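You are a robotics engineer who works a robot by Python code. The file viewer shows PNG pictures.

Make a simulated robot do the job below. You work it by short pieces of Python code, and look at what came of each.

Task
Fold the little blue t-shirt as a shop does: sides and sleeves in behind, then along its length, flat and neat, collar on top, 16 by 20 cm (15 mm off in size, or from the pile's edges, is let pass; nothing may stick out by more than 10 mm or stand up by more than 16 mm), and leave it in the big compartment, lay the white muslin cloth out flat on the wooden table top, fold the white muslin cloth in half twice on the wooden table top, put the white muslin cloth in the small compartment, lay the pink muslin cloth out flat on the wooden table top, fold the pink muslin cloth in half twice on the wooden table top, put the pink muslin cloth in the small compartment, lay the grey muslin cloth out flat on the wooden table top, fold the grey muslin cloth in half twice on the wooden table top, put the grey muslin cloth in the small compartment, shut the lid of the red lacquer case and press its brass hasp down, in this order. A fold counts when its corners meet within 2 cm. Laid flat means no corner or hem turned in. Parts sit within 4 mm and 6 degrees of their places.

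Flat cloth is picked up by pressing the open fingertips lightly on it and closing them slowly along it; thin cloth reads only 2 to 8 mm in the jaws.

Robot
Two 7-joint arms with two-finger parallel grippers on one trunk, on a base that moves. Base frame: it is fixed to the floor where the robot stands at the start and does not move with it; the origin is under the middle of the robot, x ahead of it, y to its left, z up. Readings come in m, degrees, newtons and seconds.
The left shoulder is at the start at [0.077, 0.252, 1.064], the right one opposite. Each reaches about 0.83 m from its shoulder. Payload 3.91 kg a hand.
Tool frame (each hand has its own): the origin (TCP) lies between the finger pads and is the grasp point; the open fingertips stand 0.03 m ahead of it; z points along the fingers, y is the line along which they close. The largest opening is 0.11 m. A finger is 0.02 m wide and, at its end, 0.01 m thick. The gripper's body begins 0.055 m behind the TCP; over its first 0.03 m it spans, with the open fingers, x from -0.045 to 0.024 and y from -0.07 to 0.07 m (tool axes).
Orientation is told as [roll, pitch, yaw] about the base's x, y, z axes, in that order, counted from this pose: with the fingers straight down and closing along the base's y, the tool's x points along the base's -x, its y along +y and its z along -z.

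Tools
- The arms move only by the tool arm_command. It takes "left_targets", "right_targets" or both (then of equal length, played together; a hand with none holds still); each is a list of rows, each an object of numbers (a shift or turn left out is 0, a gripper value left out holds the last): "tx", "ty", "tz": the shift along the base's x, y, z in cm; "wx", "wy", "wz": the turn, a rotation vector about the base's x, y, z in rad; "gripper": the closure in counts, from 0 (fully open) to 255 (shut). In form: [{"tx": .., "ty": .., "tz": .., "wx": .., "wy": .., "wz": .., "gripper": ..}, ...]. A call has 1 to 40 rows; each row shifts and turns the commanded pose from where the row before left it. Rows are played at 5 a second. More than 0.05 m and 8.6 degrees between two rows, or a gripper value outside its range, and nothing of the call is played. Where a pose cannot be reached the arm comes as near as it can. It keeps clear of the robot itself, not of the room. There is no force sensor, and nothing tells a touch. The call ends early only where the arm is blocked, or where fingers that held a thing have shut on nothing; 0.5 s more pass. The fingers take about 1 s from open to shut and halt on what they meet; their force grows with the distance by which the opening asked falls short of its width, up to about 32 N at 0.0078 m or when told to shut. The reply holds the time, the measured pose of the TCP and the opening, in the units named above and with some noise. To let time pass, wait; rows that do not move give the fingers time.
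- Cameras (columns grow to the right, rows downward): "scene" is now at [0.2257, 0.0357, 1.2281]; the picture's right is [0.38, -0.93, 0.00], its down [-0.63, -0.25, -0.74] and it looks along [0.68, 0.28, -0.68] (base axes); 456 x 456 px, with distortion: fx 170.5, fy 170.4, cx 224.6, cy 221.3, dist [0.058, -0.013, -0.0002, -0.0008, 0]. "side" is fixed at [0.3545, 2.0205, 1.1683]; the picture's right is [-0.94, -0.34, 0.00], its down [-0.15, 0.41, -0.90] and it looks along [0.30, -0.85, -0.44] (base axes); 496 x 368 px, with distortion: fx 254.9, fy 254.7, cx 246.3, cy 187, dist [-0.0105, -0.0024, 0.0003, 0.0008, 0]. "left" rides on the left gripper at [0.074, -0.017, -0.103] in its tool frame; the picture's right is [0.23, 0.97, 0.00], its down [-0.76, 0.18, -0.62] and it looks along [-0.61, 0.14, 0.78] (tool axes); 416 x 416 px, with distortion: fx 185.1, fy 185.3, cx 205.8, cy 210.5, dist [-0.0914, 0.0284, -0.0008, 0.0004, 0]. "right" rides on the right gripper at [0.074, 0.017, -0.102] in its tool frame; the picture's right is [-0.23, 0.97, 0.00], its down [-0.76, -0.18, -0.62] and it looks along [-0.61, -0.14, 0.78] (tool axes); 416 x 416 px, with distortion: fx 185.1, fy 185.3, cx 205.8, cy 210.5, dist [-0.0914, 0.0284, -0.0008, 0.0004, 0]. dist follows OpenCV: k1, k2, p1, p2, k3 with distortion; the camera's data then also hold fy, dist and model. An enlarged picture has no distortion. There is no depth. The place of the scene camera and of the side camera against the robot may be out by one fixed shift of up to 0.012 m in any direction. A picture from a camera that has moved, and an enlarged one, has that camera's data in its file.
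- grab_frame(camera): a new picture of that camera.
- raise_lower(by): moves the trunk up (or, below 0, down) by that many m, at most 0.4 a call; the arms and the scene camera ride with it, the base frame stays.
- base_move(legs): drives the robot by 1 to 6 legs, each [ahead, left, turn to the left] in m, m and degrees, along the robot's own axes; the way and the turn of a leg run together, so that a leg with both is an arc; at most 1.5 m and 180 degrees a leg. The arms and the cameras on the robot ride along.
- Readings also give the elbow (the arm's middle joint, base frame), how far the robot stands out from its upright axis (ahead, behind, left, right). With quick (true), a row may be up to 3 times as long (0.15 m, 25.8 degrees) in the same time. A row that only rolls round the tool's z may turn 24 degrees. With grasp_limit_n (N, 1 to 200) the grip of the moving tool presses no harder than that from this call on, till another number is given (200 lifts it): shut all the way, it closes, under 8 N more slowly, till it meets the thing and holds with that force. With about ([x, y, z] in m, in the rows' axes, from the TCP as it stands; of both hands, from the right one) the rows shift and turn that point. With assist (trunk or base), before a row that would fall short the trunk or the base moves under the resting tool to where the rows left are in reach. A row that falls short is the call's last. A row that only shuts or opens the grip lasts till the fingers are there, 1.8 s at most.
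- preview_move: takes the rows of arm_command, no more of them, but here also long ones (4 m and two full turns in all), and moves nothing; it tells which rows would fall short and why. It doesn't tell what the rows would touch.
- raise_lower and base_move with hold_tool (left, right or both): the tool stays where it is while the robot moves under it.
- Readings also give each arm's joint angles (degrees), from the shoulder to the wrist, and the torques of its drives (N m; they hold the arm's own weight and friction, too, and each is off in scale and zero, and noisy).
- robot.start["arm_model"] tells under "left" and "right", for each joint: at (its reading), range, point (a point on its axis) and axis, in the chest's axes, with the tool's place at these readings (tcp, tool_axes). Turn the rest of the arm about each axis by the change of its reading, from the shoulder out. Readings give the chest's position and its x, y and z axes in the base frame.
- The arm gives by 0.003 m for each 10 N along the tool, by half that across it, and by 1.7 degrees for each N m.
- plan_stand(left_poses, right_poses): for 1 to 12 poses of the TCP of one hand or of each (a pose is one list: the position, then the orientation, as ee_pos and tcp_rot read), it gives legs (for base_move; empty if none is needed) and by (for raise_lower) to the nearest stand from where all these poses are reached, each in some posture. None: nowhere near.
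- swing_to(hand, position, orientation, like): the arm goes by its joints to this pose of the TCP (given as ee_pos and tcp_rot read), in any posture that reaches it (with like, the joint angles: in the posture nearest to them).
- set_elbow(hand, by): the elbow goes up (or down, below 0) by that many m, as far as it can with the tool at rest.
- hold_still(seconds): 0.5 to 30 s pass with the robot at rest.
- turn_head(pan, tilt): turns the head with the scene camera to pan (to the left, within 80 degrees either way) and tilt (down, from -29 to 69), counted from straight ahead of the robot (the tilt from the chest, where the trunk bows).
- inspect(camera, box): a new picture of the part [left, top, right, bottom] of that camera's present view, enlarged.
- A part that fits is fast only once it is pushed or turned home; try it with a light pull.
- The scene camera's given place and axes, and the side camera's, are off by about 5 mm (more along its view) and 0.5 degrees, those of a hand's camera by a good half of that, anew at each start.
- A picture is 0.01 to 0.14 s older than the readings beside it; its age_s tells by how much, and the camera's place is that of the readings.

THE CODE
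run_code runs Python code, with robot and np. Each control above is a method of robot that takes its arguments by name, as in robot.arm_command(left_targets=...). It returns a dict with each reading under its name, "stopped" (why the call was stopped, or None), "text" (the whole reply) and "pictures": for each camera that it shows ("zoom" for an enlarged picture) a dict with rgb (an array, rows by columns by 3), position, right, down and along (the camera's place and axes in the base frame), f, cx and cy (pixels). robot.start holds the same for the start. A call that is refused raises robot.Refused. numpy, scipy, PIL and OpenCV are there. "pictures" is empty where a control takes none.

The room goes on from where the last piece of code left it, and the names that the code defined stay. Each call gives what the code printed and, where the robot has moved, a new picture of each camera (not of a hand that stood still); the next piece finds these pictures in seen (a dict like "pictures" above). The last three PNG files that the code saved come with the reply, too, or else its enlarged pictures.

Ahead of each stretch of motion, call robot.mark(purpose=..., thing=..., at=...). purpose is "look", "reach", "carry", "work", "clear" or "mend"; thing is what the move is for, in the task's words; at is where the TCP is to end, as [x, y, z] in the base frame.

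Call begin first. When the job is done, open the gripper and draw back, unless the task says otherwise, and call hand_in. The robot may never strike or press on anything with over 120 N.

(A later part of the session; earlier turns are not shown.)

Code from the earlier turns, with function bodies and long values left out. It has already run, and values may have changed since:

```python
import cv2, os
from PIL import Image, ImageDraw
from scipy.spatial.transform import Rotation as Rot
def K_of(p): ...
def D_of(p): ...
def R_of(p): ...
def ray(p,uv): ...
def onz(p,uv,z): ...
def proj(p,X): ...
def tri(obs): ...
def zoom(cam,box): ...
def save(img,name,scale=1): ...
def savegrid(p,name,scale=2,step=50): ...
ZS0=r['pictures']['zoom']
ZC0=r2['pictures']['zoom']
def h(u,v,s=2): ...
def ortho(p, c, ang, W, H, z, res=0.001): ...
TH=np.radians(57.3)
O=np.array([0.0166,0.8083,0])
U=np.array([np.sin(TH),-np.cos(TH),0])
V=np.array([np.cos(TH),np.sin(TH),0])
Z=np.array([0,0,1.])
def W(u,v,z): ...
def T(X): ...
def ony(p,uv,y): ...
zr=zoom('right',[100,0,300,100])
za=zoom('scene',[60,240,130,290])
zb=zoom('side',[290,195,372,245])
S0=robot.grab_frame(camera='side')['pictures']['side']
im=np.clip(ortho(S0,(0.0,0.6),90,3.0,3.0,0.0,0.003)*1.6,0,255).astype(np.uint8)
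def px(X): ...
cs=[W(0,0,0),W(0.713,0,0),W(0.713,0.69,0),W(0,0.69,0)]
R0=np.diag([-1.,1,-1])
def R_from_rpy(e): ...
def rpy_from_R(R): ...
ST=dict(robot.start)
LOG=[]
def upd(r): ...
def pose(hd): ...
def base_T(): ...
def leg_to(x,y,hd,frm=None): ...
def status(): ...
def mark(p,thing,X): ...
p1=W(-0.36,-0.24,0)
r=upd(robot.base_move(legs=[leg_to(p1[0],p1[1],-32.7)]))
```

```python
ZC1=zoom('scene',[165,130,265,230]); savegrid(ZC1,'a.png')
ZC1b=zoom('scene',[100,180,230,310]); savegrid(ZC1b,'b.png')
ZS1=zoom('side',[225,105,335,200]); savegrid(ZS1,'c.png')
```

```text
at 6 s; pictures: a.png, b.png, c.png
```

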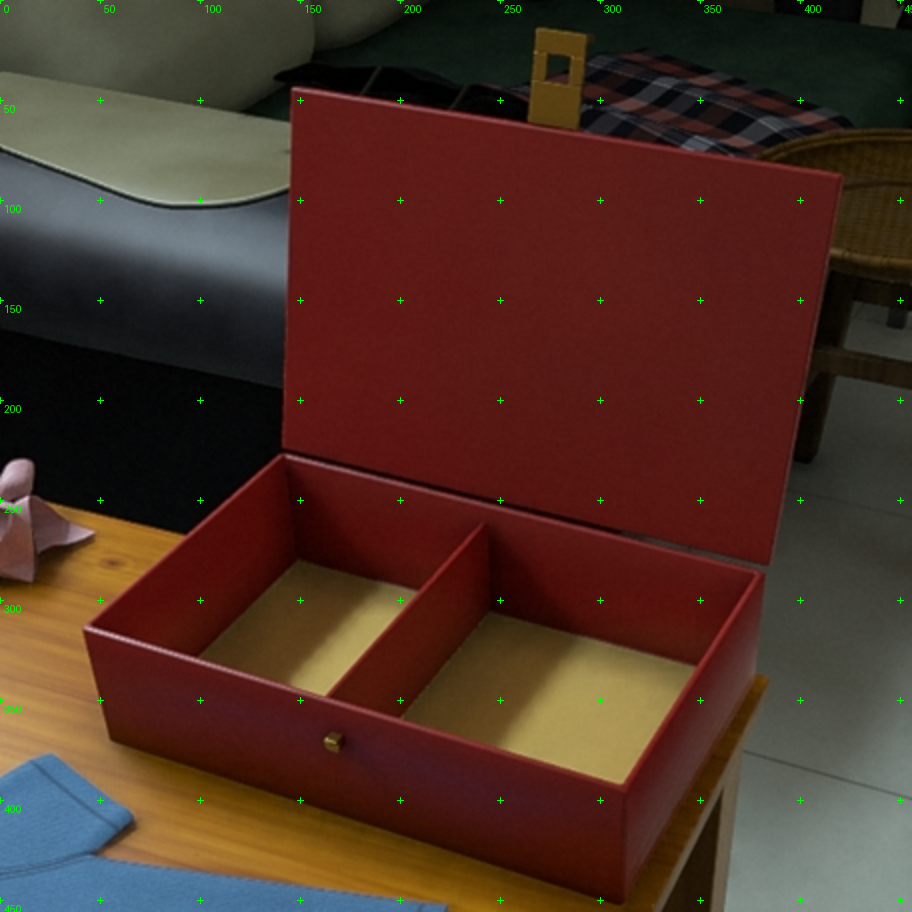

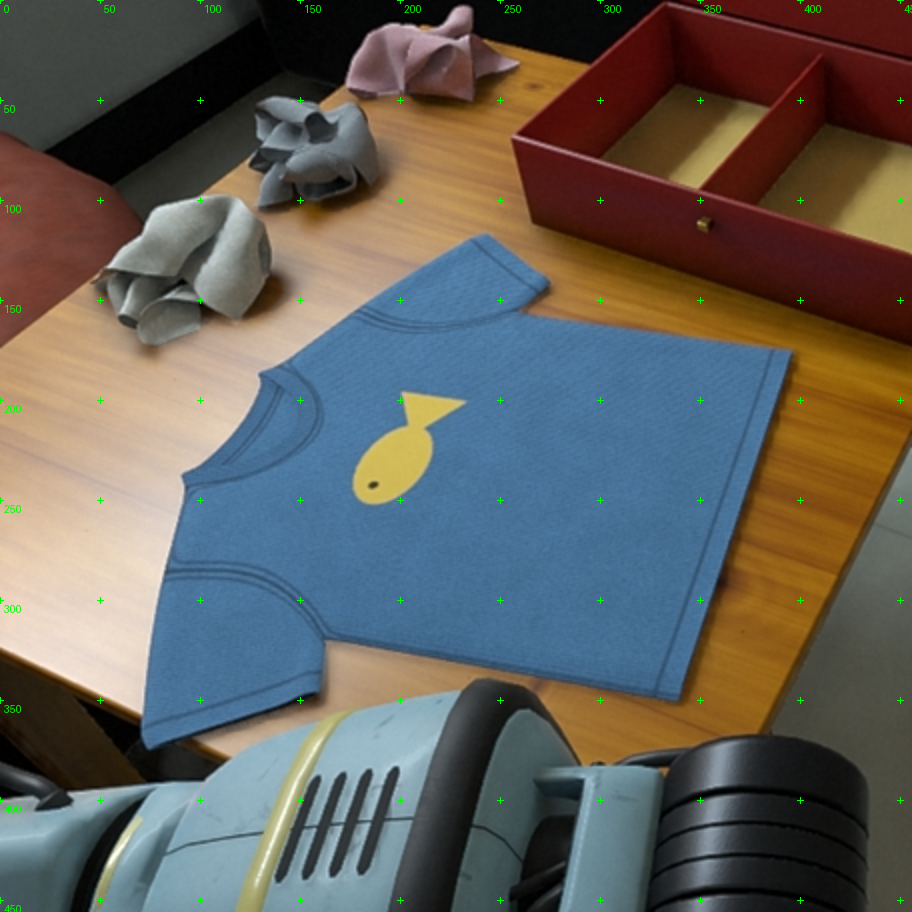

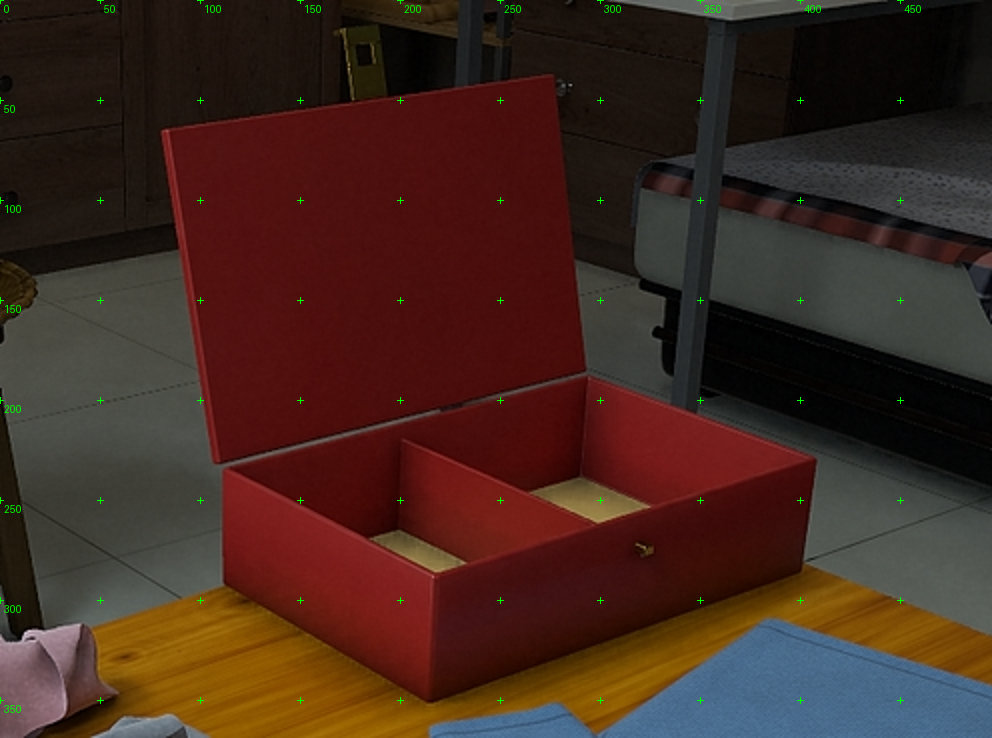

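```python
obs={'FF':[(ZC0,h(471,399)),(ZC1,h(84,629)),(ZS1,h(435,577))],
'NF':[(ZC0,h(536,645)),(ZC1,h(626,792)),(ZS1,h(816,460))],
'NB':[(ZC0,h(812,522)),(ZC1,h(765,572)),(ZS1,h(589,376))],
'FB':[(ZC0,h(693,328)),(ZC1,h(283,453)),(ZS1,h(223,469))],
'divB':[(ZC0,h(736,413)),(ZC1,h(485,523)),(ZS1,h(403,439))],
'NFbot':[(ZC0,h(579,702)),(ZC1,h(623,903)),(ZS1,h(802,571))],
'lidF':[(ZC0,h(691,122)),(ZC1,h(292,90)),(ZS1,h(168,131))],
'lidN':[(ZC0,h(838,284)),(ZC1,h(840,177)),(ZS1,h(554,75))],
'knob':[(ZC0,h(496,524)),(ZC1,h(332,743)),(ZS1,h(649,550))],
'floorFB':[(ZC1,h(298,560))],
'eye':[(ZC0,h(201,615)),(ZC1b,h(373,485)),(ZS0,h(586,421))],
'tail1':[(ZC0,h(297,553)),(ZC1b,h(401,391)),(ZS0,h(516,405))],
'tail2':[(ZC0,h(310,580)),(ZC1b,h(467,402)),(ZS0,h(535,389))],
'hemR':[(ZC0,h(503,652)),(ZC1b,h(793,352)),(ZS0,h(552,312))],
'slR':[(ZC0,h(474,456)),(ZC1b,h(485,234)),(ZS0,h(389,363))],
'neckR':[(ZC0,h(265,499)),(ZC1b,h(260,374)),(ZS0,h(466,443))],
'neckL':[(ZC0,h(152,550)),(ZC1b,h(183,476)),(ZS0,h(557,476))],
}
for k,o in obs.items():
    if len(o)<3: continue
    X,e=tri(o[:2]); X3,e3=tri(o); print(k,T(X),e,'|',T(X3),e3)
for k,uv in {'hemL':(681,701),'hemR':(793,352),'slL_out':(146,750),'slL_in':(320,692),'slR_out':(485,234),'slR_in':(550,285),'neckL':(183,476),'neckR':(260,374),'pitL':(327,639),'pitR':(524,314),'shL':(166,571),'shR':(358,311)}.items():
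    print(k,T(onz(ZC1b,h(*uv),0.554)))
```

```text
FF [0.4956 0.3825 0.6476] [0.0003 0.0003] | [0.4925 0.3807 0.6457] [0.0043 0.0034 0.0075]
NF [0.4853 0.0091 0.6459] [0.0005 0.0005] | [0.4799 0.0066 0.6452] [0.0063 0.0041 0.0098]
NB [0.7246 0.0008 0.6498] [0.0002 0.0002] | [ 0.7193 -0.002   0.6486] [0.0057 0.0047 0.0099]
FB [0.7382 0.3764 0.6485] [0.001 0.001] | [0.7338 0.3725 0.6474] [0.0044 0.0049 0.0085]
divB [0.7258 0.2067 0.6375] [0.0001 0.0001] | [0.7214 0.2036 0.6365] [0.0048 0.0038 0.0082]
NFbot [0.4869 0.0083 0.5559] [0.0006 0.0006] | [0.481  0.0061 0.5543] [0.007  0.0051 0.0115]
lidF [0.8014 0.3756 0.885 ] [0.0012 0.0012] | [0.7972 0.3707 0.8843] [0.0033 0.0043 0.006 ]
lidN [ 0.7897 -0.0021  0.8855] [0.0014 0.0014] | [ 0.7841 -0.0062  0.8854] [0.0042 0.0048 0.0072]
knob [0.4796 0.1964 0.6254] [0.0001 0.0001] | [0.4748 0.1942 0.6234] [0.0057 0.0047 0.01  ]
eye [0.2093 0.3188 0.5552] [0.0003 0.0003] | [0.2052 0.3172 0.5541] [0.0047 0.0041 0.0084]
tail1 [0.2891 0.3585 0.5551] [0.0003 0.0003] | [0.2847 0.3559 0.5543] [0.0049 0.0045 0.009 ]
tail2 [0.299  0.3055 0.5567] [0.0006 0.0006] | [0.2952 0.3045 0.5549] [0.0046 0.0038 0.0081]
hemR [0.4418 0.1035 0.5561] [0.0001 0.0001] | [0.4356 0.0997 0.5569] [0.0071 0.0046 0.011 ]
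slR [0.4656 0.4102 0.5571] [0.0003 0.0003] | [0.4629 0.4089 0.5557] [0.0031 0.0032 0.0062]
neckR [0.2627 0.4722 0.5533] [0.0004 0.0004] | [0.26   0.4704 0.5528] [0.0035 0.0023 0.0057]
neckL [0.1645 0.4505 0.5535] [0.0012 0.0012] | [0.1575 0.4434 0.5554] [0.0099 0.0051 0.0146]
hemL [0.1509 0.039  0.554 ]
hemR [0.4436 0.1045 0.554 ]
slL_out [0.0015 0.3111 0.554 ]
slL_in [0.0704 0.2433 0.554 ]
slR_out [0.4687 0.4135 0.554 ]
slR_in [0.4351 0.3238 0.554 ]
neckL [0.1636 0.4484 0.554 ]
neckR [0.262 0.471 0.554]
pitL [0.1007 0.2645 0.554 ]
pitR [0.3974 0.3233 0.554 ]
shL [0.0991 0.3972 0.554 ]
shR [0.3476 0.4493 0.554 ]
at 6 s; pictures: none, as the robot has not moved
```

```python
PTS={k:tri(o[:2])[0] for k,o in obs.items() if len(o)==3}
p1=W(-0.28,0.25,0)
mark('reach','little blue t-shirt',W(0.06,0.38,0.636))
r=upd(robot.base_move(legs=[leg_to(p1[0],p1[1],-32.7)])); status()
r=upd(robot.turn_head(pan=0,tilt=58)); print(r['text'])
```

```text
t 11.0 stopped None base [ -0.2876   0.2521 -89.5   ] chest [-0.2266  0.2518  1.075 ] travel [-0.327, 0.187]
left [0.0555 0.3844 0.6362] w 0.11 q [58.6, 32.9, -64.9, 118.6, 38.2, -98.4, 69.7] elbow [-0.0713  0.6633  0.807 ]
right [0.0459 0.1022 0.7283] w 0.11 q [81.7, 42.7, -78.8, 133.5, 56.7, -97.3, 85.7] elbow [ 0.0002 -0.201   0.8969]
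t: 12.3
left_ee_pos: [0.2713, 1.1021, 0.6361]
left_tcp_rot: [0.3, 0.3, -31.9]
left_width: 0.11
left_joint angles: [58.6, 32.9, -64.9, 118.6, 38.2, -98.4, 69.7]
left_joint torques: [8.5, -0.08, 5.46, 3.21, 0.12, 0.05, 0.01]
left_elbow: [0.315, 1.406, 0.8069]
right_ee_pos: [0.1107, 0.8698, 0.7284]
right_tcp_rot: [-0.2, -0.3, -32.1]
right_width: 0.11
right_joint angles: [81.7, 42.7, -78.8, 133.5, 56.7, -97.2, 85.7]
right_joint torques: [13.96, 1.68, 5.75, 4.85, 0.12, 0.09, -0.08]
right_elbow: [-0.0918, 0.639, 0.8969]
trunk travel left (down, up): [-0.327, 0.187]
robot x, y, heading: [-0.0891, 1.176, -32.2]
stands out: [0.39, 0.31, 0.48, 0.52]
chest position: [-0.0377, 1.1431, 1.075]
chest axes: [[0.7173, -0.4502, -0.5318], [0.5316, 0.847, 0.0], [0.4504, -0.2827, 0.8469]]
head pan, tilt: [0.0, 58.1]
at 12 s; pictures: scene, right, left, side
```

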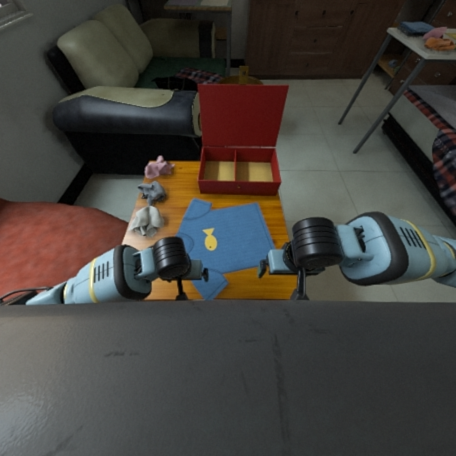

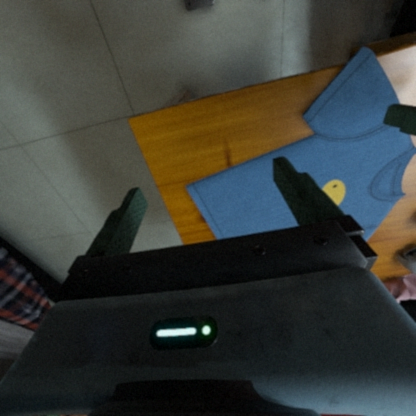

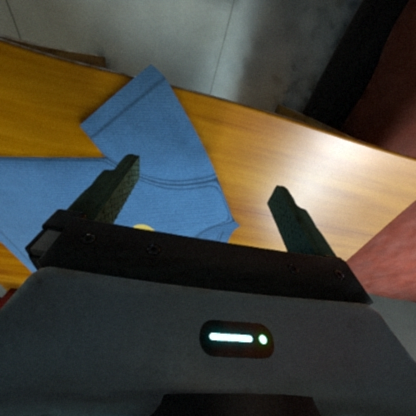

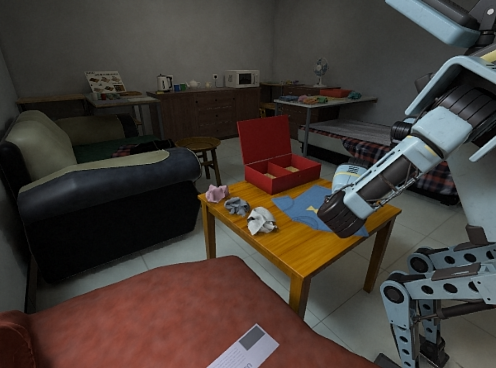

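```python
def topview(p,u0,u1,v0,v1,z,res=0.001,grid=0.05,raw=False):
    # picture: u to the right, v up
    nu,nv=int(round((u1-u0)/res)),int(round((v1-v0)/res))
    uu,vv=np.meshgrid(u0+np.arange(nu)*res,v1-np.arange(nv)*res)
    X=O+uu[...,None]*U+vv[...,None]*V+z*Z
    Xc=(X.reshape(-1,3)-np.array(p['position']))@R_of(p).T
    bad=(np.hypot(Xc[:,0],Xc[:,1])>2.2*Xc[:,2]).reshape(nv,nu)
    uv=proj(p,X.reshape(-1,3)).reshape(nv,nu,2).astype(np.float32); uv[bad]=-100
    im=cv2.remap(p['rgb'],uv[...,0],uv[...,1],cv2.INTER_CUBIC)
    if raw: return im
    im=Image.fromarray(im); d=ImageDraw.Draw(im)
    us=np.arange(np.ceil(u0/grid-1e-6)*grid,u1,grid); vs=np.arange(np.ceil(v0/grid-1e-6)*grid,v1+1e-6,grid)
    for u in us:
        x=(u-u0)/res; d.text((x+2,2),'%.0f'%(u*100),fill=(0,255,0))
        for v in vs:
            y=(v1-v)/res; d.line([x-3,y,x+3,y],fill=(0,255,0)); d.line([x,y-3,x,y+3],fill=(0,255,0))
    for v in vs: d.text((2,(v1-v)/res+2),'%.0f'%(v*100),fill=(0,255,0))
    return np.array(im)
def zoomto(cam,pts,pad=4):
    p=robot.grab_frame(camera=cam)['pictures'][cam]
    uv=proj(p,np.array(pts)); H,Wd=p['rgb'].shape[:2]
    lo=np.clip(uv.min(0)-pad,0,[Wd-8,H-8]); hi=np.clip(uv.max(0)+pad,lo+8,[Wd,H])
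    return zoom(cam,[lo[0],lo[1],hi[0],hi[1]])
def zreg(cam,u0,u1,v0,v1,z=0.555):
    return zoomto(cam,[W(u,v,z) for u in(u0,(u0+u1)/2,u1) for v in(v0,(v0+v1)/2,v1)])
ZC2=zreg('scene',-0.02,0.52,-0.02,0.52)
R2=robot.grab_frame(camera='right')['pictures']['right']; L2=robot.grab_frame(camera='left')['pictures']['left']
ZR2=zoom('right',[120,30,416,260]); ZL2=zoom('left',[0,40,270,270])
save(topview(ZC2,-0.03,0.52,-0.03,0.52,0.555,0.0006),'a.png')
save(topview(ZR2,-0.03,0.52,-0.03,0.52,0.555,0.0006),'b.png')
save(topview(ZL2,-0.03,0.52,-0.03,0.52,0.555,0.0006),'c.png')
```

```text
at 12 s; pictures: a.png, b.png, c.png
```

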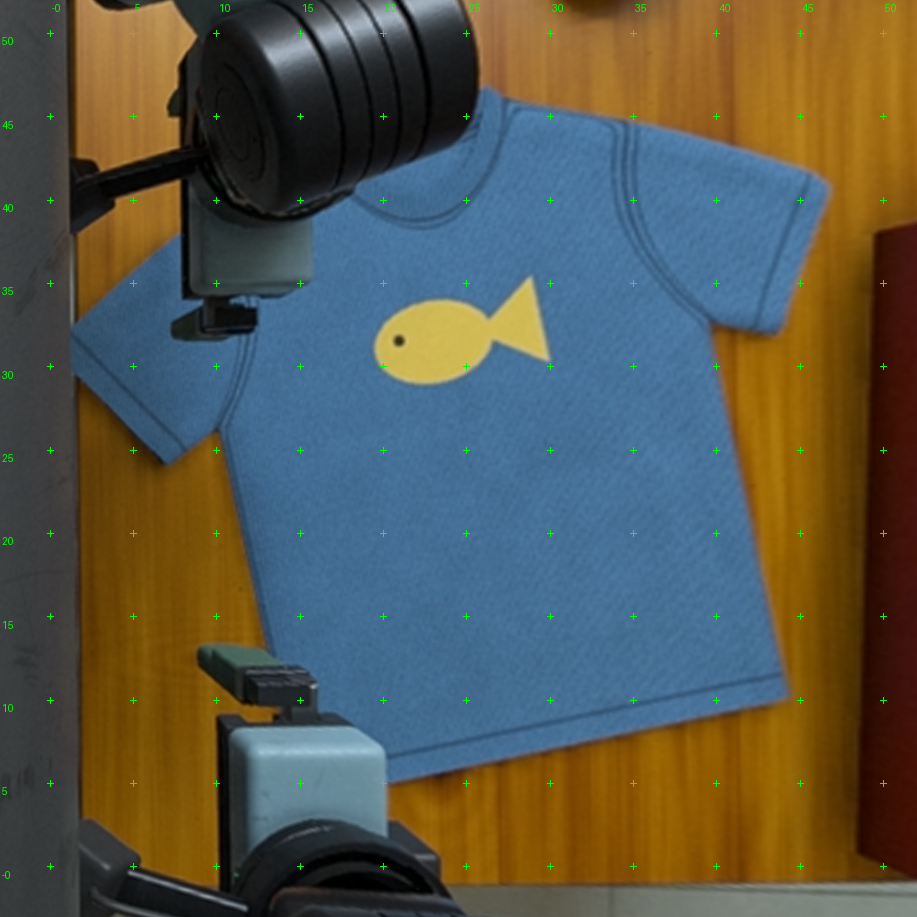

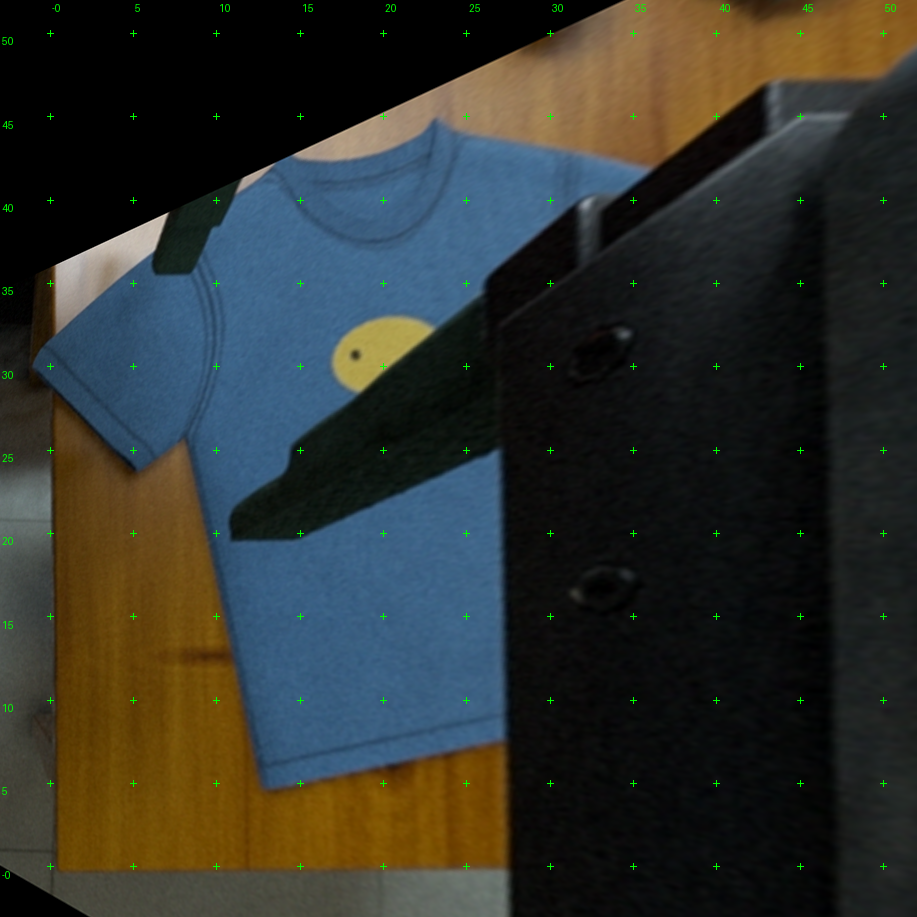

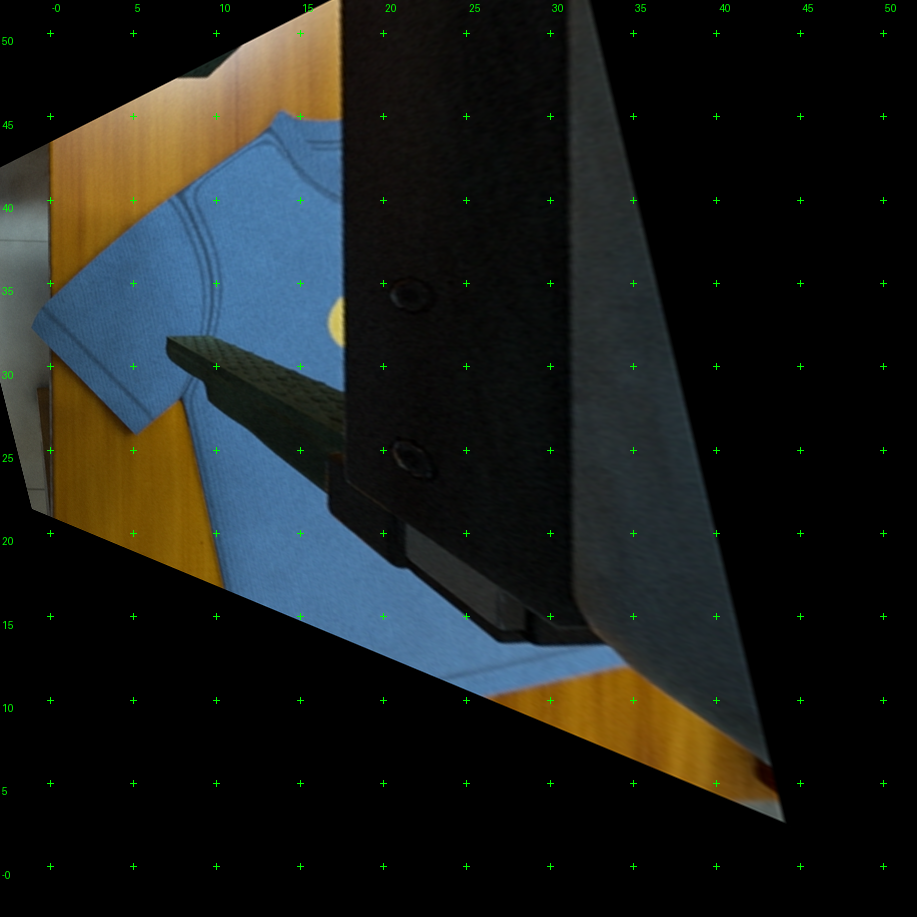

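```python
from scipy.optimize import least_squares
def tv2uv(p,xy,u0=-0.03,v1=0.52,res=0.0006,z=0.555):
    return proj(p,W(u0+xy[0]*res,v1-xy[1]*res,z))
OBS=[]  # (name, cam, pic, uv)
for k,o in obs.items():
    if len(o)==3 and k not in('neckL','neckR'):
        for (p,uv),c in zip(o,('scene','scene','side')): OBS.append((k,c,p,np.array(uv)))
for k,uv in {'hemL':(681,701),'slL_in':(320,692),'slR_in':(550,285),'pitL':(327,639),'pitR':(524,314),'neckL':(183,476),'neckR':(260,374),'slL_out':(146,750)}.items(): OBS.append((k,'scene',ZC1b,np.array(h(*uv))))
for k,uv in {'hemL':(750,374),'slL_in':(726,450),'slL_out':(747,502),'cNL':(868,406)}.items(): OBS.append((k,'side',ZS0,np.array(h(*uv))))
for k,xy in {'eye':(399,341),'tail1':(531,275),'tail2':(550,362),'hemR':(791,699),'slR':(831,187),'pitL':(219,428),'pitR':(711,324),'slL_in':(165,464),'neckR':(487,87)}.items(): OBS.append((k,'scene',ZC2,tv2uv(ZC2,xy)))
for k,xy in {'eye':(355,355),'pitL':(187,438),'slL_in':(136,470),'hemL':(263,791),'neckR':(436,118),'slL_out':(32,367),'cNL':(56,870)}.items(): OBS.append((k,'right',ZR2,tv2uv(ZR2,xy)))
for k,xy in {'pitL':(181,399),'slL_in':(135,435),'neckL':(281,110),'slL_out':(31,327)}.items(): OBS.append((k,'left',ZL2,tv2uv(ZL2,xy)))
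CAL={c:np.zeros(6) for c in('scene','side','left','right')}; SH=np.zeros(3)
def corr(p,c,cal=None,sh=None):
    cal=CAL[c] if cal is None else cal; sh=SH if sh is None else sh
    R=R_of(p); q=dict(p)
    q['position']=np.array(p['position'])+cal[:3]@R+(sh if c in('scene','side') else 0)
    R2=Rot.from_rotvec(cal[3:]).as_matrix()@R
    q['right'],q['down'],q['along']=R2
    return q
def ba(OBS,verbose=True):
    global SH
    names=sorted({o[0] for o in OBS}); names=[n for n in names if sum(o[0]==n for o in OBS)>1]
    ob=[o for o in OBS if o[0] in names]
    X0=np.array([tri([(o[2],o[3]) for o in ob if o[0]==n])[0] for n in names])
    cs=list(CAL)
    sig={'scene':[.004,.004,.007]+[.007]*3,'side':[.004,.004,.007]+[.007]*3,'left':[.003]*3+[.004]*3,'right':[.003]*3+[.004]*3}
    def f(x):
        cal={c:x[6*i:6*i+6] for i,c in enumerate(cs)}; sh=x[24:27]; X=x[27:].reshape(-1,3); res=[]
        for n,c,p,uv in ob:
            q=corr(p,c,cal[c],sh); Xn=X[names.index(n)]
            dist=np.linalg.norm(Xn-q['position'])
            res+=list((proj(q,Xn)-uv)/q['f']*dist/0.0012)
        for c in cs: res+=list(cal[c]/np.array(sig[c]))
        res+=list(sh/0.007)
        return np.array(res)
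    s=least_squares(f,np.r_[np.zeros(27),X0.ravel()],loss='soft_l1',x_scale=0.005)
    for i,c in enumerate(cs): CAL[c]=s.x[6*i:6*i+6]
    SH=s.x[24:27]; X=s.x[27:].reshape(-1,3)
    if verbose:
        for c in cs: print(c,CAL[c][:3]*1000,np.degrees(CAL[c][3:]))
        print('shift',SH*1000)
        rr=np.linalg.norm(s.fun[:2*len(ob)].reshape(-1,2),axis=1)*1.2
        for n,Xn in zip(names,X): print(n,T(Xn),[(o[1],round(e,1)) for o,e in zip(ob,rr) if o[0]==n])
    return dict(zip(names,X))
PTS=ba(OBS)
```

```text
scene [-1.4331  6.6787 -0.0814] [ 0.3427  0.0663 -0.2224]
side [0.8845 1.8311 2.2685] [0.1102 0.3087 0.1381]
left [-3.9692 -0.6735  0.9629] [-0.0507  0.0713  0.0762]
right [ 2.1599  1.0889 -2.3648] [-0.001  -0.0855 -0.0515]
shift [-1.509   5.2718 -7.5273]
FB [0.7286 0.38   0.6291] [('scene', np.float64(0.6)), ('scene', np.float64(1.2)), ('side', np.float64(0.5))]
FF [0.4854 0.3876 0.6296] [('scene', np.float64(0.7)), ('scene', np.float64(0.9)), ('side', np.float64(0.8))]
NB [0.715  0.0041 0.6296] [('scene', np.float64(0.3)), ('scene', np.float64(0.3)), ('side', np.float64(0.4))]
NF [0.4737 0.0121 0.6285] [('scene', np.float64(0.7)), ('scene', np.float64(0.6)), ('side', np.float64(0.2))]
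NFbot [0.4746 0.0113 0.5374] [('scene', np.float64(1.2)), ('scene', np.float64(0.4)), ('side', np.float64(1.5))]
cNL [ 0.0069 -0.0103  0.5319] [('side', np.float64(0.7)), ('right', np.float64(0.6))]
divB [0.7164 0.2106 0.618 ] [('scene', np.float64(0.2)), ('scene', np.float64(0.5)), ('side', np.float64(0.5))]
eye [0.197  0.3222 0.54  ] [('scene', np.float64(0.1)), ('scene', np.float64(0.1)), ('side', np.float64(0.6)), ('scene', np.float64(0.4)), ('right', np.float64(0.4))]
hemL [0.139  0.0431 0.5382] [('scene', np.float64(0.5)), ('side', np.float64(0.8)), ('right', np.float64(0.3))]
hemR [0.4296 0.1057 0.5402] [('scene', np.float64(0.8)), ('scene', np.float64(1.0)), ('side', np.float64(2.8)), ('scene', np.float64(1.0))]
knob [0.4682 0.2004 0.6073] [('scene', np.float64(0.7)), ('scene', np.float64(0.7)), ('side', np.float64(1.5))]
lidF [0.7938 0.379  0.8666] [('scene', np.float64(0.8)), ('scene', np.float64(0.5)), ('side', np.float64(0.3))]
lidN [0.7819 0.0009 0.867 ] [('scene', np.float64(0.5)), ('scene', np.float64(0.1)), ('side', np.float64(0.4))]
neckL [0.1545 0.4581 0.5344] [('scene', np.float64(0.9)), ('left', np.float64(1.1))]
neckR [0.2501 0.4753 0.5388] [('scene', np.float64(0.4)), ('scene', np.float64(0.9)), ('right', np.float64(0.6))]
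pitL [0.0887 0.2692 0.5387] [('scene', np.float64(0.2)), ('scene', np.float64(0.5)), ('right', np.float64(1.3)), ('left', np.float64(1.3))]
pitR [0.3911 0.3325 0.5303] [('scene', np.float64(0.1)), ('scene', np.float64(0.1))]
slL_in [0.0562 0.2475 0.5418] [('scene', np.float64(2.2)), ('side', np.float64(1.0)), ('scene', np.float64(1.1)), ('right', np.float64(0.3)), ('left', np.float64(0.5))]
slL_out [-0.0099  0.3158  0.5378] [('scene', np.float64(1.8)), ('side', np.float64(0.3)), ('right', np.float64(0.7)), ('left', np.float64(0.1))]
slR [0.455  0.414  0.5403] [('scene', np.float64(1.3)), ('scene', np.float64(0.8)), ('side', np.float64(3.0)), ('scene', np.float64(1.0))]
tail1 [0.2769 0.3615 0.5394] [('scene', np.float64(0.6)), ('scene', np.float64(1.0)), ('side', np.float64(0.6)), ('scene', np.float64(0.2))]
tail2 [0.2871 0.3095 0.5404] [('scene', np.float64(0.7)), ('scene', np.float64(0.6)), ('side', np.float64(1.4)), ('scene', np.float64(0.7))]
at 12 s; pictures: none, as the robot has not moved
```

```python
from scipy.interpolate import PchipInterpolator
from scipy.spatial.transform import Slerp
ZT=0.534
def az(a): a=np.radians(a); return np.cos(a)*U+np.sin(a)*V
def Rt(xaz,tilt=0,taz=0):
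    x=az(xaz); z=-Z; R=np.c_[x,np.cross(z,x),z]
    ax=np.cross(-Z,az(taz))
    return Rot.from_rotvec(ax*np.radians(tilt)).as_matrix()@R
TIP=0.03
def cnt(w): return float(np.clip(255*(1-w/0.11),0,255))
CMD={}; GR={'left':0.,'right':0.}
def sync(hs=('left','right')):
    for hd in hs: CMD[hd]=pose(hd)
sync()
def tipof(P): return P[0]+TIP*P[1][:,2]
def tip(hd): return T(tipof(pose(hd)))
def ctip(hd): return T(tipof(CMD[hd]))
def wp(u,v,z,R=None,w=None): return (W(u,v,z),R,w)
def build(paths,speed=0.03,rspeed=7.5,n=None,ease=True,times=None):
    # paths: hand -> list of (tip position, R or None, width or None); all of one length
    K=len(next(iter(paths.values()))); data={}
    seg=np.zeros(K)
    for hd,ws in paths.items():
        P=[tipof(CMD[hd])]; Rs=[CMD[hd][1]]; G=[GR[hd]]
        for p,R,w in ws:
            P.append(P[-1] if p is None else np.array(p)); Rs.append(Rs[-1] if R is None else R); G.append(G[-1] if w is None else cnt(w))
        data[hd]=(np.array(P),Rs,np.array(G))
        for i in range(K):
            a=np.degrees(Rot.from_matrix(Rs[i+1]@Rs[i].T).magnitude())
            seg[i]=max(seg[i],np.linalg.norm(P[i+1]-P[i])/speed,a/rspeed,abs(G[i+1]-G[i])/60,0.3)
    if times is not None: seg=np.array(times,float)
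    tk=np.r_[0,np.cumsum(seg)]
    N=n or int(np.ceil(tk[-1]+(1.5 if ease else 0)))
    while True:
        if ease and N>=3:
            v=np.minimum(1,np.minimum(np.arange(N)+0.8,N-np.arange(N)-0.2)/2.0); s=np.cumsum(v)/v.sum()*tk[-1]
        else: s=(np.arange(N)+1)/N*tk[-1]
        s=np.clip(s,0,tk[-1]); out={}; ok=True; ends={}
        for hd,(P,Rs,G) in data.items():
            pos=PchipInterpolator(tk,T(P))(s) if K>1 else T(P)[0]+(T(P)[1]-T(P)[0])*(s/tk[-1])[:,None]
            rot=Slerp(tk,Rot.from_matrix(np.array(Rs)))(s).as_matrix(); g=np.interp(s,tk,G)
            p0,r0=CMD[hd]; rows=[]; ps=[]
            for i in range(N):
                p=W(*pos[i])-TIP*rot[i][:,2]; d=p-p0; w=Rot.from_matrix(rot[i]@r0.T).as_rotvec()
                if np.linalg.norm(d)>0.049 or np.degrees(np.linalg.norm(w))>8.5: ok=False
                row=dict(tx=float(d[0]*100),ty=float(d[1]*100),tz=float(d[2]*100),wx=float(w[0]),wy=float(w[1]),wz=float(w[2]))
                if np.ptp(G)>0: row['gripper']=float(np.clip(g[i],0,255))
                rows.append(row); p0,r0=p,rot[i]; ps.append((p0,r0,float(g[i])))
            out[hd]=rows; ends[hd]=ps
        if ok: return out,ends
        N+=1
def short(r): return [ (k,v) for k,v in r.items() if 'short' in k]
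def pv(left=None,right=None,**kw):
    paths={k:v for k,v in(('left',left),('right',right)) if v}
    rows,ends=build(paths,**kw)
    n=len(next(iter(rows.values())))
    r=robot.preview_move(**{hd+'_targets':rr[:40] for hd,rr in rows.items()}); print('preview',n,'rows:',r['text'][:700]); return r
def go(left=None,right=None,check=True,extra={},quiet=False,**kw):
    paths={k:v for k,v in(('left',left),('right',right)) if v}
    rows,ends=build(paths,**kw); n=len(next(iter(rows.values())))
    for i0 in range(0,n,40):
        a={hd+'_targets':rr[i0:i0+40] for hd,rr in rows.items()}
        if check:
            r=robot.preview_move(**a)
            if short(r): raise RuntimeError('preview: '+r['text'])
        r=upd(robot.arm_command(**a,**extra))
        for hd in rows:
            e=ends[hd][min(n,i0+40)-1]; CMD[hd]=(e[0],e[1]); GR[hd]=e[2]
        if r['stopped'] or short(r):
            print('STOPPED',r['text']); sync(rows.keys()); raise RuntimeError('stopped')
    if not quiet:
        for hd in rows: print(hd,'tip',tip(hd),'err mm',(tip(hd)-ctip(hd))*1000,'w',ST[hd+'_width'],'rot err',round(np.degrees(Rot.from_matrix(pose(hd)[1]@CMD[hd][1].T).magnitude()),2),'rows',n)
    return r
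SC=np.array([0.2843,0.0744]); SA=np.radians(12.0)
def sh(x,y): return SC+x*np.array([np.cos(SA),np.sin(SA)])+y*np.array([-np.sin(SA),np.cos(SA)])
pL=sh(0.083,0.368); pR=sh(0.083,0.018); print(pL,pR)
RL=Rt(102); RR=Rt(282)
pv(left=[wp(*pL,ZT+0.21,RL,0.05)],right=[wp(*pR,ZT+0.21,RR,0.05)])
```

```text
[0.289  0.4516] [0.3617 0.1093]
preview 16 rows: every row is in reach
at 12 s; pictures: scene, side
```

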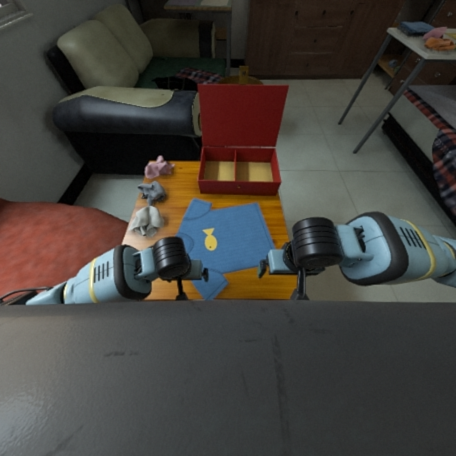

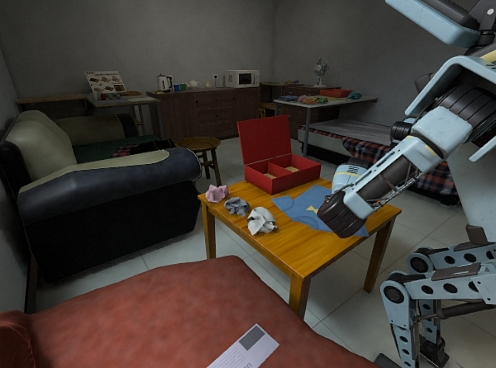

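```python
mark('reach','little blue t-shirt',W(*pR,ZT+0.032))
go(left=[wp(*pL,ZT+0.235,RL,0.05)],right=[wp(*pR,ZT+0.235,RR,0.05)])
r=upd(robot.raise_lower(by=-0.19)); sync(); status(); print(ST['chest axes'],ST['stands out'],ST['head pan, tilt'], tip('left'),tip('right'))
```

```text
left tip [0.2885 0.4513 0.7697] err mm [-0.4444 -0.3461  0.7005] w 0.0512 rot err 0.37 rows 16
right tip [0.3619 0.1096 0.7694] err mm [0.1215 0.3188 0.4002] w 0.0489 rot err 0.3 rows 16
t 19.0 stopped None base [ -0.2876   0.2524 -89.5   ] chest [-0.1807  0.2531  0.885 ] travel [-0.137, 0.377]
left [0.2891 0.4517 0.6109] w 0.0512 q [94.4, 29.7, -47.6, 97.9, 57.8, -111.8, -29.4] elbow [0.0778 0.6533 0.701 ]
right [0.3619 0.1095 0.6099] w 0.0489 q [104.0, 18.9, -53.6, 75.9, 56.1, -106.0, -58.0] elbow [ 0.1293 -0.08    0.7323]
[[0.622, -0.3905, -0.6787], [0.5316, 0.847, 0.0], [0.5748, -0.3608, 0.7344]] [0.71, 0.32, 0.48, 0.42] [0.0, 58.1] [0.2892 0.4517 0.5809] [0.3619 0.1095 0.5799]
at 19 s; pictures: scene, right, left, side
```

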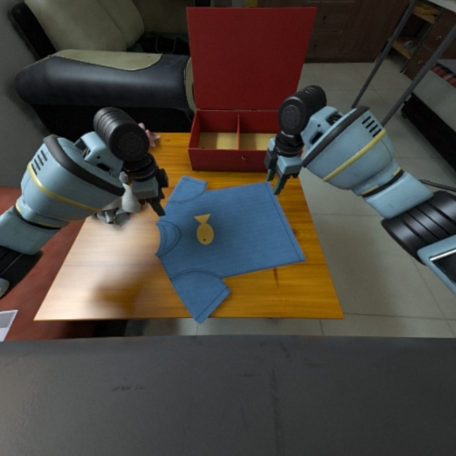

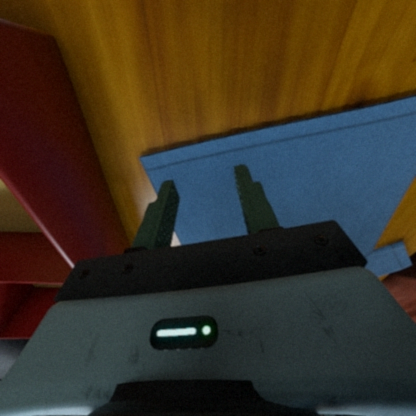

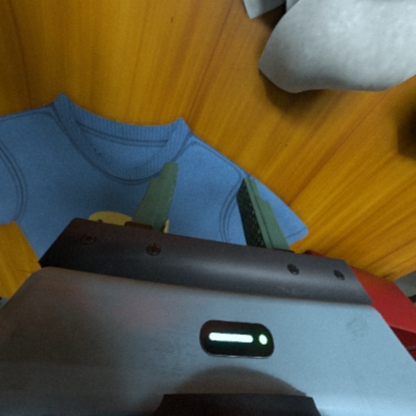

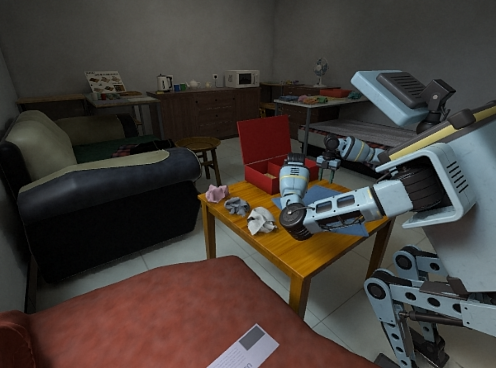

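```python
def grab(c): return robot.grab_frame(camera=c)['pictures'][c]
ZC3=zreg('scene',-0.02,0.5,-0.02,0.52,0.54)
ZR3=zoom('right',[120,70,416,300]); ZL3=zoom('left',[0,70,320,290])
save(topview(corr(ZC3,'scene'),-0.03,0.52,-0.03,0.52,0.539,0.0006),'a.png')
save(topview(corr(ZR3,'right'),-0.03,0.52,-0.03,0.52,0.539,0.0006),'b.png')
save(topview(corr(ZL3,'left'),-0.03,0.52,-0.03,0.52,0.539,0.0006),'c.png')
```

```text
at 19 s; pictures: a.png, b.png, c.png
```

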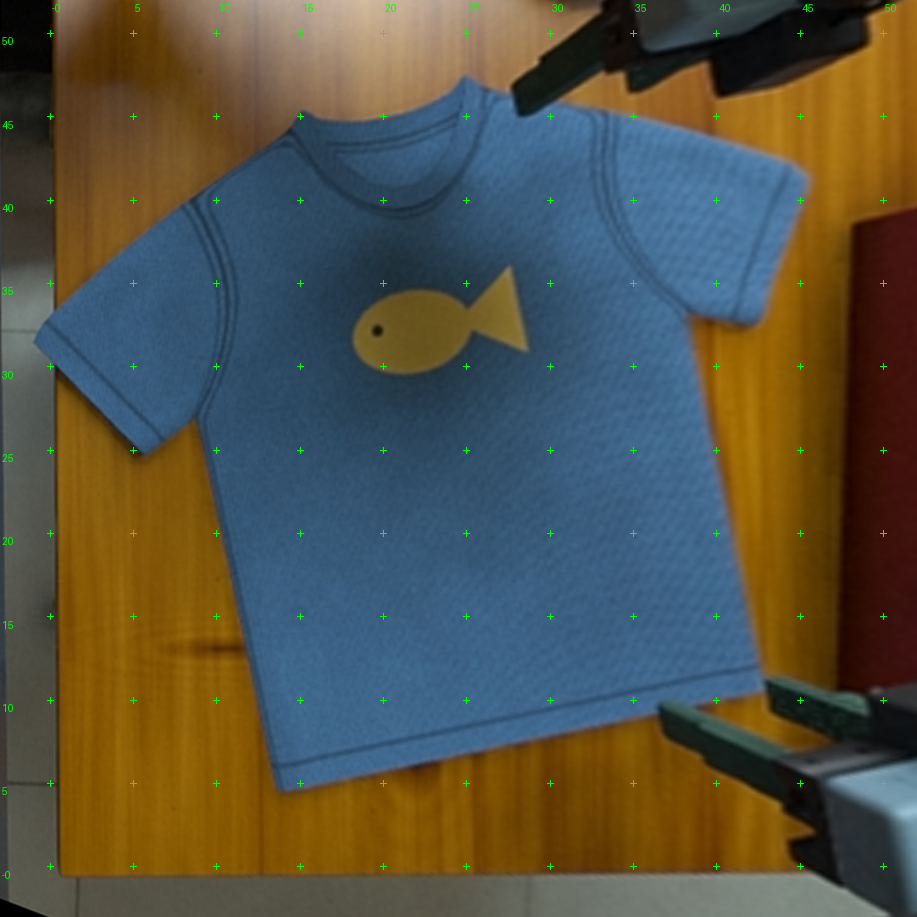

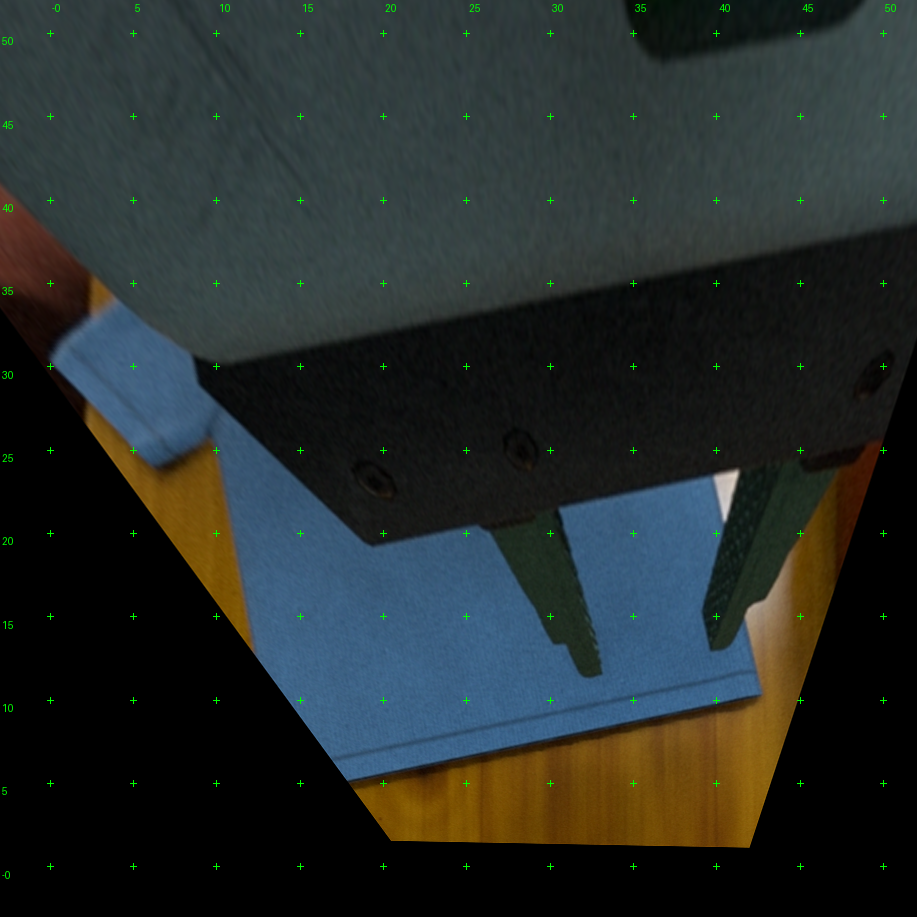

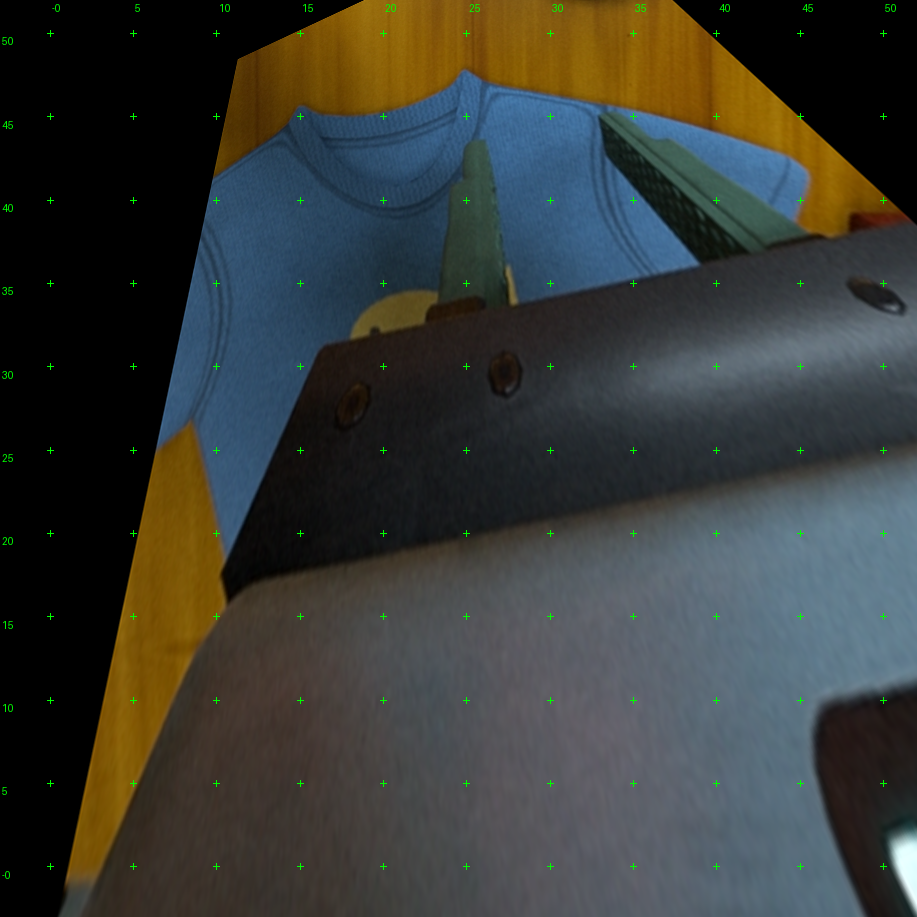

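```python
AM=robot.start['arm_model']
def chest(st=None):
    st=st or ST
    A=np.array(st['chest axes'],float).T; Uu,S,Vt=np.linalg.svd(A)
    return np.array(st['chest position'],float),Uu@Vt
def fk(hd,q,ch=None):
    m=AM[hd]; R=np.eye(3); t=np.zeros(3); pts=[]; axs=[]
    for i in range(7):
        p=R@np.array(m['point'][i])+t; a=R@np.array(m['axis'][i]); a/=np.linalg.norm(a)
        pts.append(p); axs.append(a)
        Ri=Rot.from_rotvec(a*np.radians(q[i]-m['at'][i])).as_matrix()
        R=Ri@R; t=Ri@(t-p)+p
    tcp=R@np.array(m['tcp'])+t; Rtool=R@np.array(m['tool_axes']).T
    c,A=ch or chest()
    return A@tcp+c,A@Rtool,np.array(pts)@A.T+c,np.array(axs)@A.T
def jac(hd,q,ch=None):
    p,R,pts,axs=fk(hd,q,ch); return np.r_[np.cross(axs,p-pts).T,axs.T]
def fz(hd,tau0):
    J=jac(hd,ST[hd+'_joint angles'])[2]; d=np.array(ST[hd+'_joint torques'])-tau0
    return -J@d/(J@J)
for hd in CMD: print(fk(hd,ST[hd+'_joint angles'])[0]-pose(hd)[0])
pL=sh(0.083,0.362); pR=sh(0.083,0.019)
mark('reach','little blue t-shirt',W(*pR,ZT+0.031))
go(left=[wp(*pL,0.541,RL)],right=[wp(*pR,0.539,RR)],speed=0.02)
tau0={hd:np.array(ST[hd+'_joint torques']) for hd in CMD}
go(left=[wp(*pL,0.537,RL)],right=[wp(*pR,0.534,RR)],n=1)
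print({hd:fz(hd,tau0[hd]) for hd in CMD})
```

```text
[ 0.0002 -0.0003  0.0001]
[-0.0003 -0.0004 -0.0006]
left tip [0.2898 0.4455 0.5415] err mm [-0.4123 -0.2795  0.5002] w 0.0484 rot err 0.22 rows 4
right tip [0.3612 0.1096 0.5383] err mm [-0.3333 -0.6168 -0.6998] w 0.0489 rot err 0.25 rows 4
left tip [0.2899 0.4455 0.5412] err mm [-0.3686 -0.2876  4.2001] w 0.0484 rot err 0.17 rows 1
right tip [0.3612 0.1095 0.536 ] err mm [-0.3122 -0.744   2.0005] w 0.0489 rot err 0.33 rows 1
{'left': np.float64(6.245100329543603), 'right': np.float64(6.184839084654862)}
at 21 s; pictures: scene, right, left, side
```

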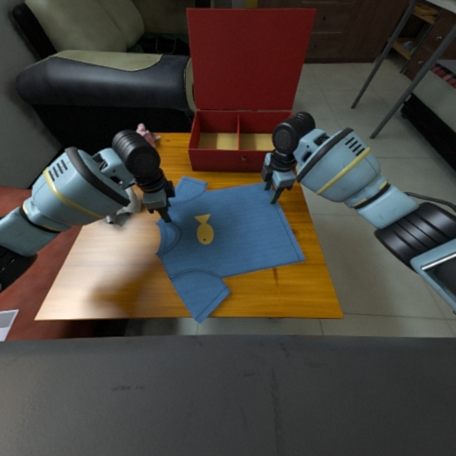

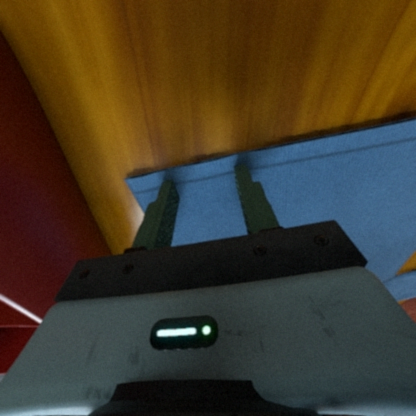

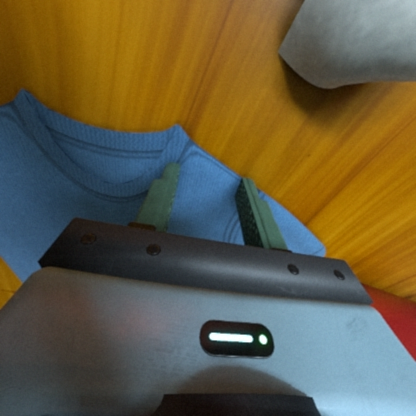

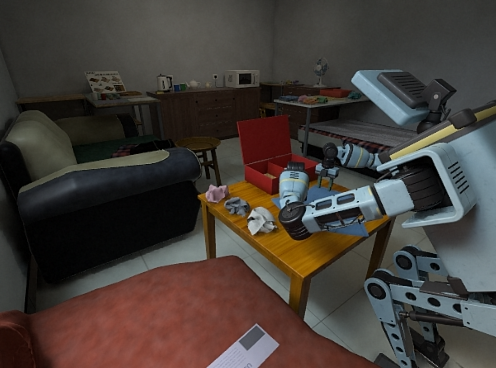

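```python
def views(names=('left','right'),box=(100,100,320,290),fn='h.png',gain=1.3):
    ims=[]
    for c in names:
        z=zoom(c,box); ims.append(cv2.resize(np.clip(z['rgb']*gain,0,255).astype(np.uint8),None,fx=1.5,fy=1.5,interpolation=cv2.INTER_CUBIC))
    save(np.hstack(ims),fn)
mark('work','little blue t-shirt',W(*pR,ZT+0.031))
go(left=[(None,None,0.0)],right=[(None,None,0.0)],n=8,ease=False)
print({hd:fz(hd,tau0[hd]) for hd in CMD})
views()
```

```text
left tip [0.29   0.4449 0.5414] err mm [-0.2295 -0.8559  4.4002] w 0.007 rot err 0.25 rows 8
right tip [0.3614 0.1105 0.5357] err mm [-0.0945  0.2442  1.7011] w 0.006 rot err 0.71 rows 8
{'left': np.float64(7.071168551032756), 'right': np.float64(5.4651332457380155)}
at 29 s; pictures: scene, right, left, side, h.png
```

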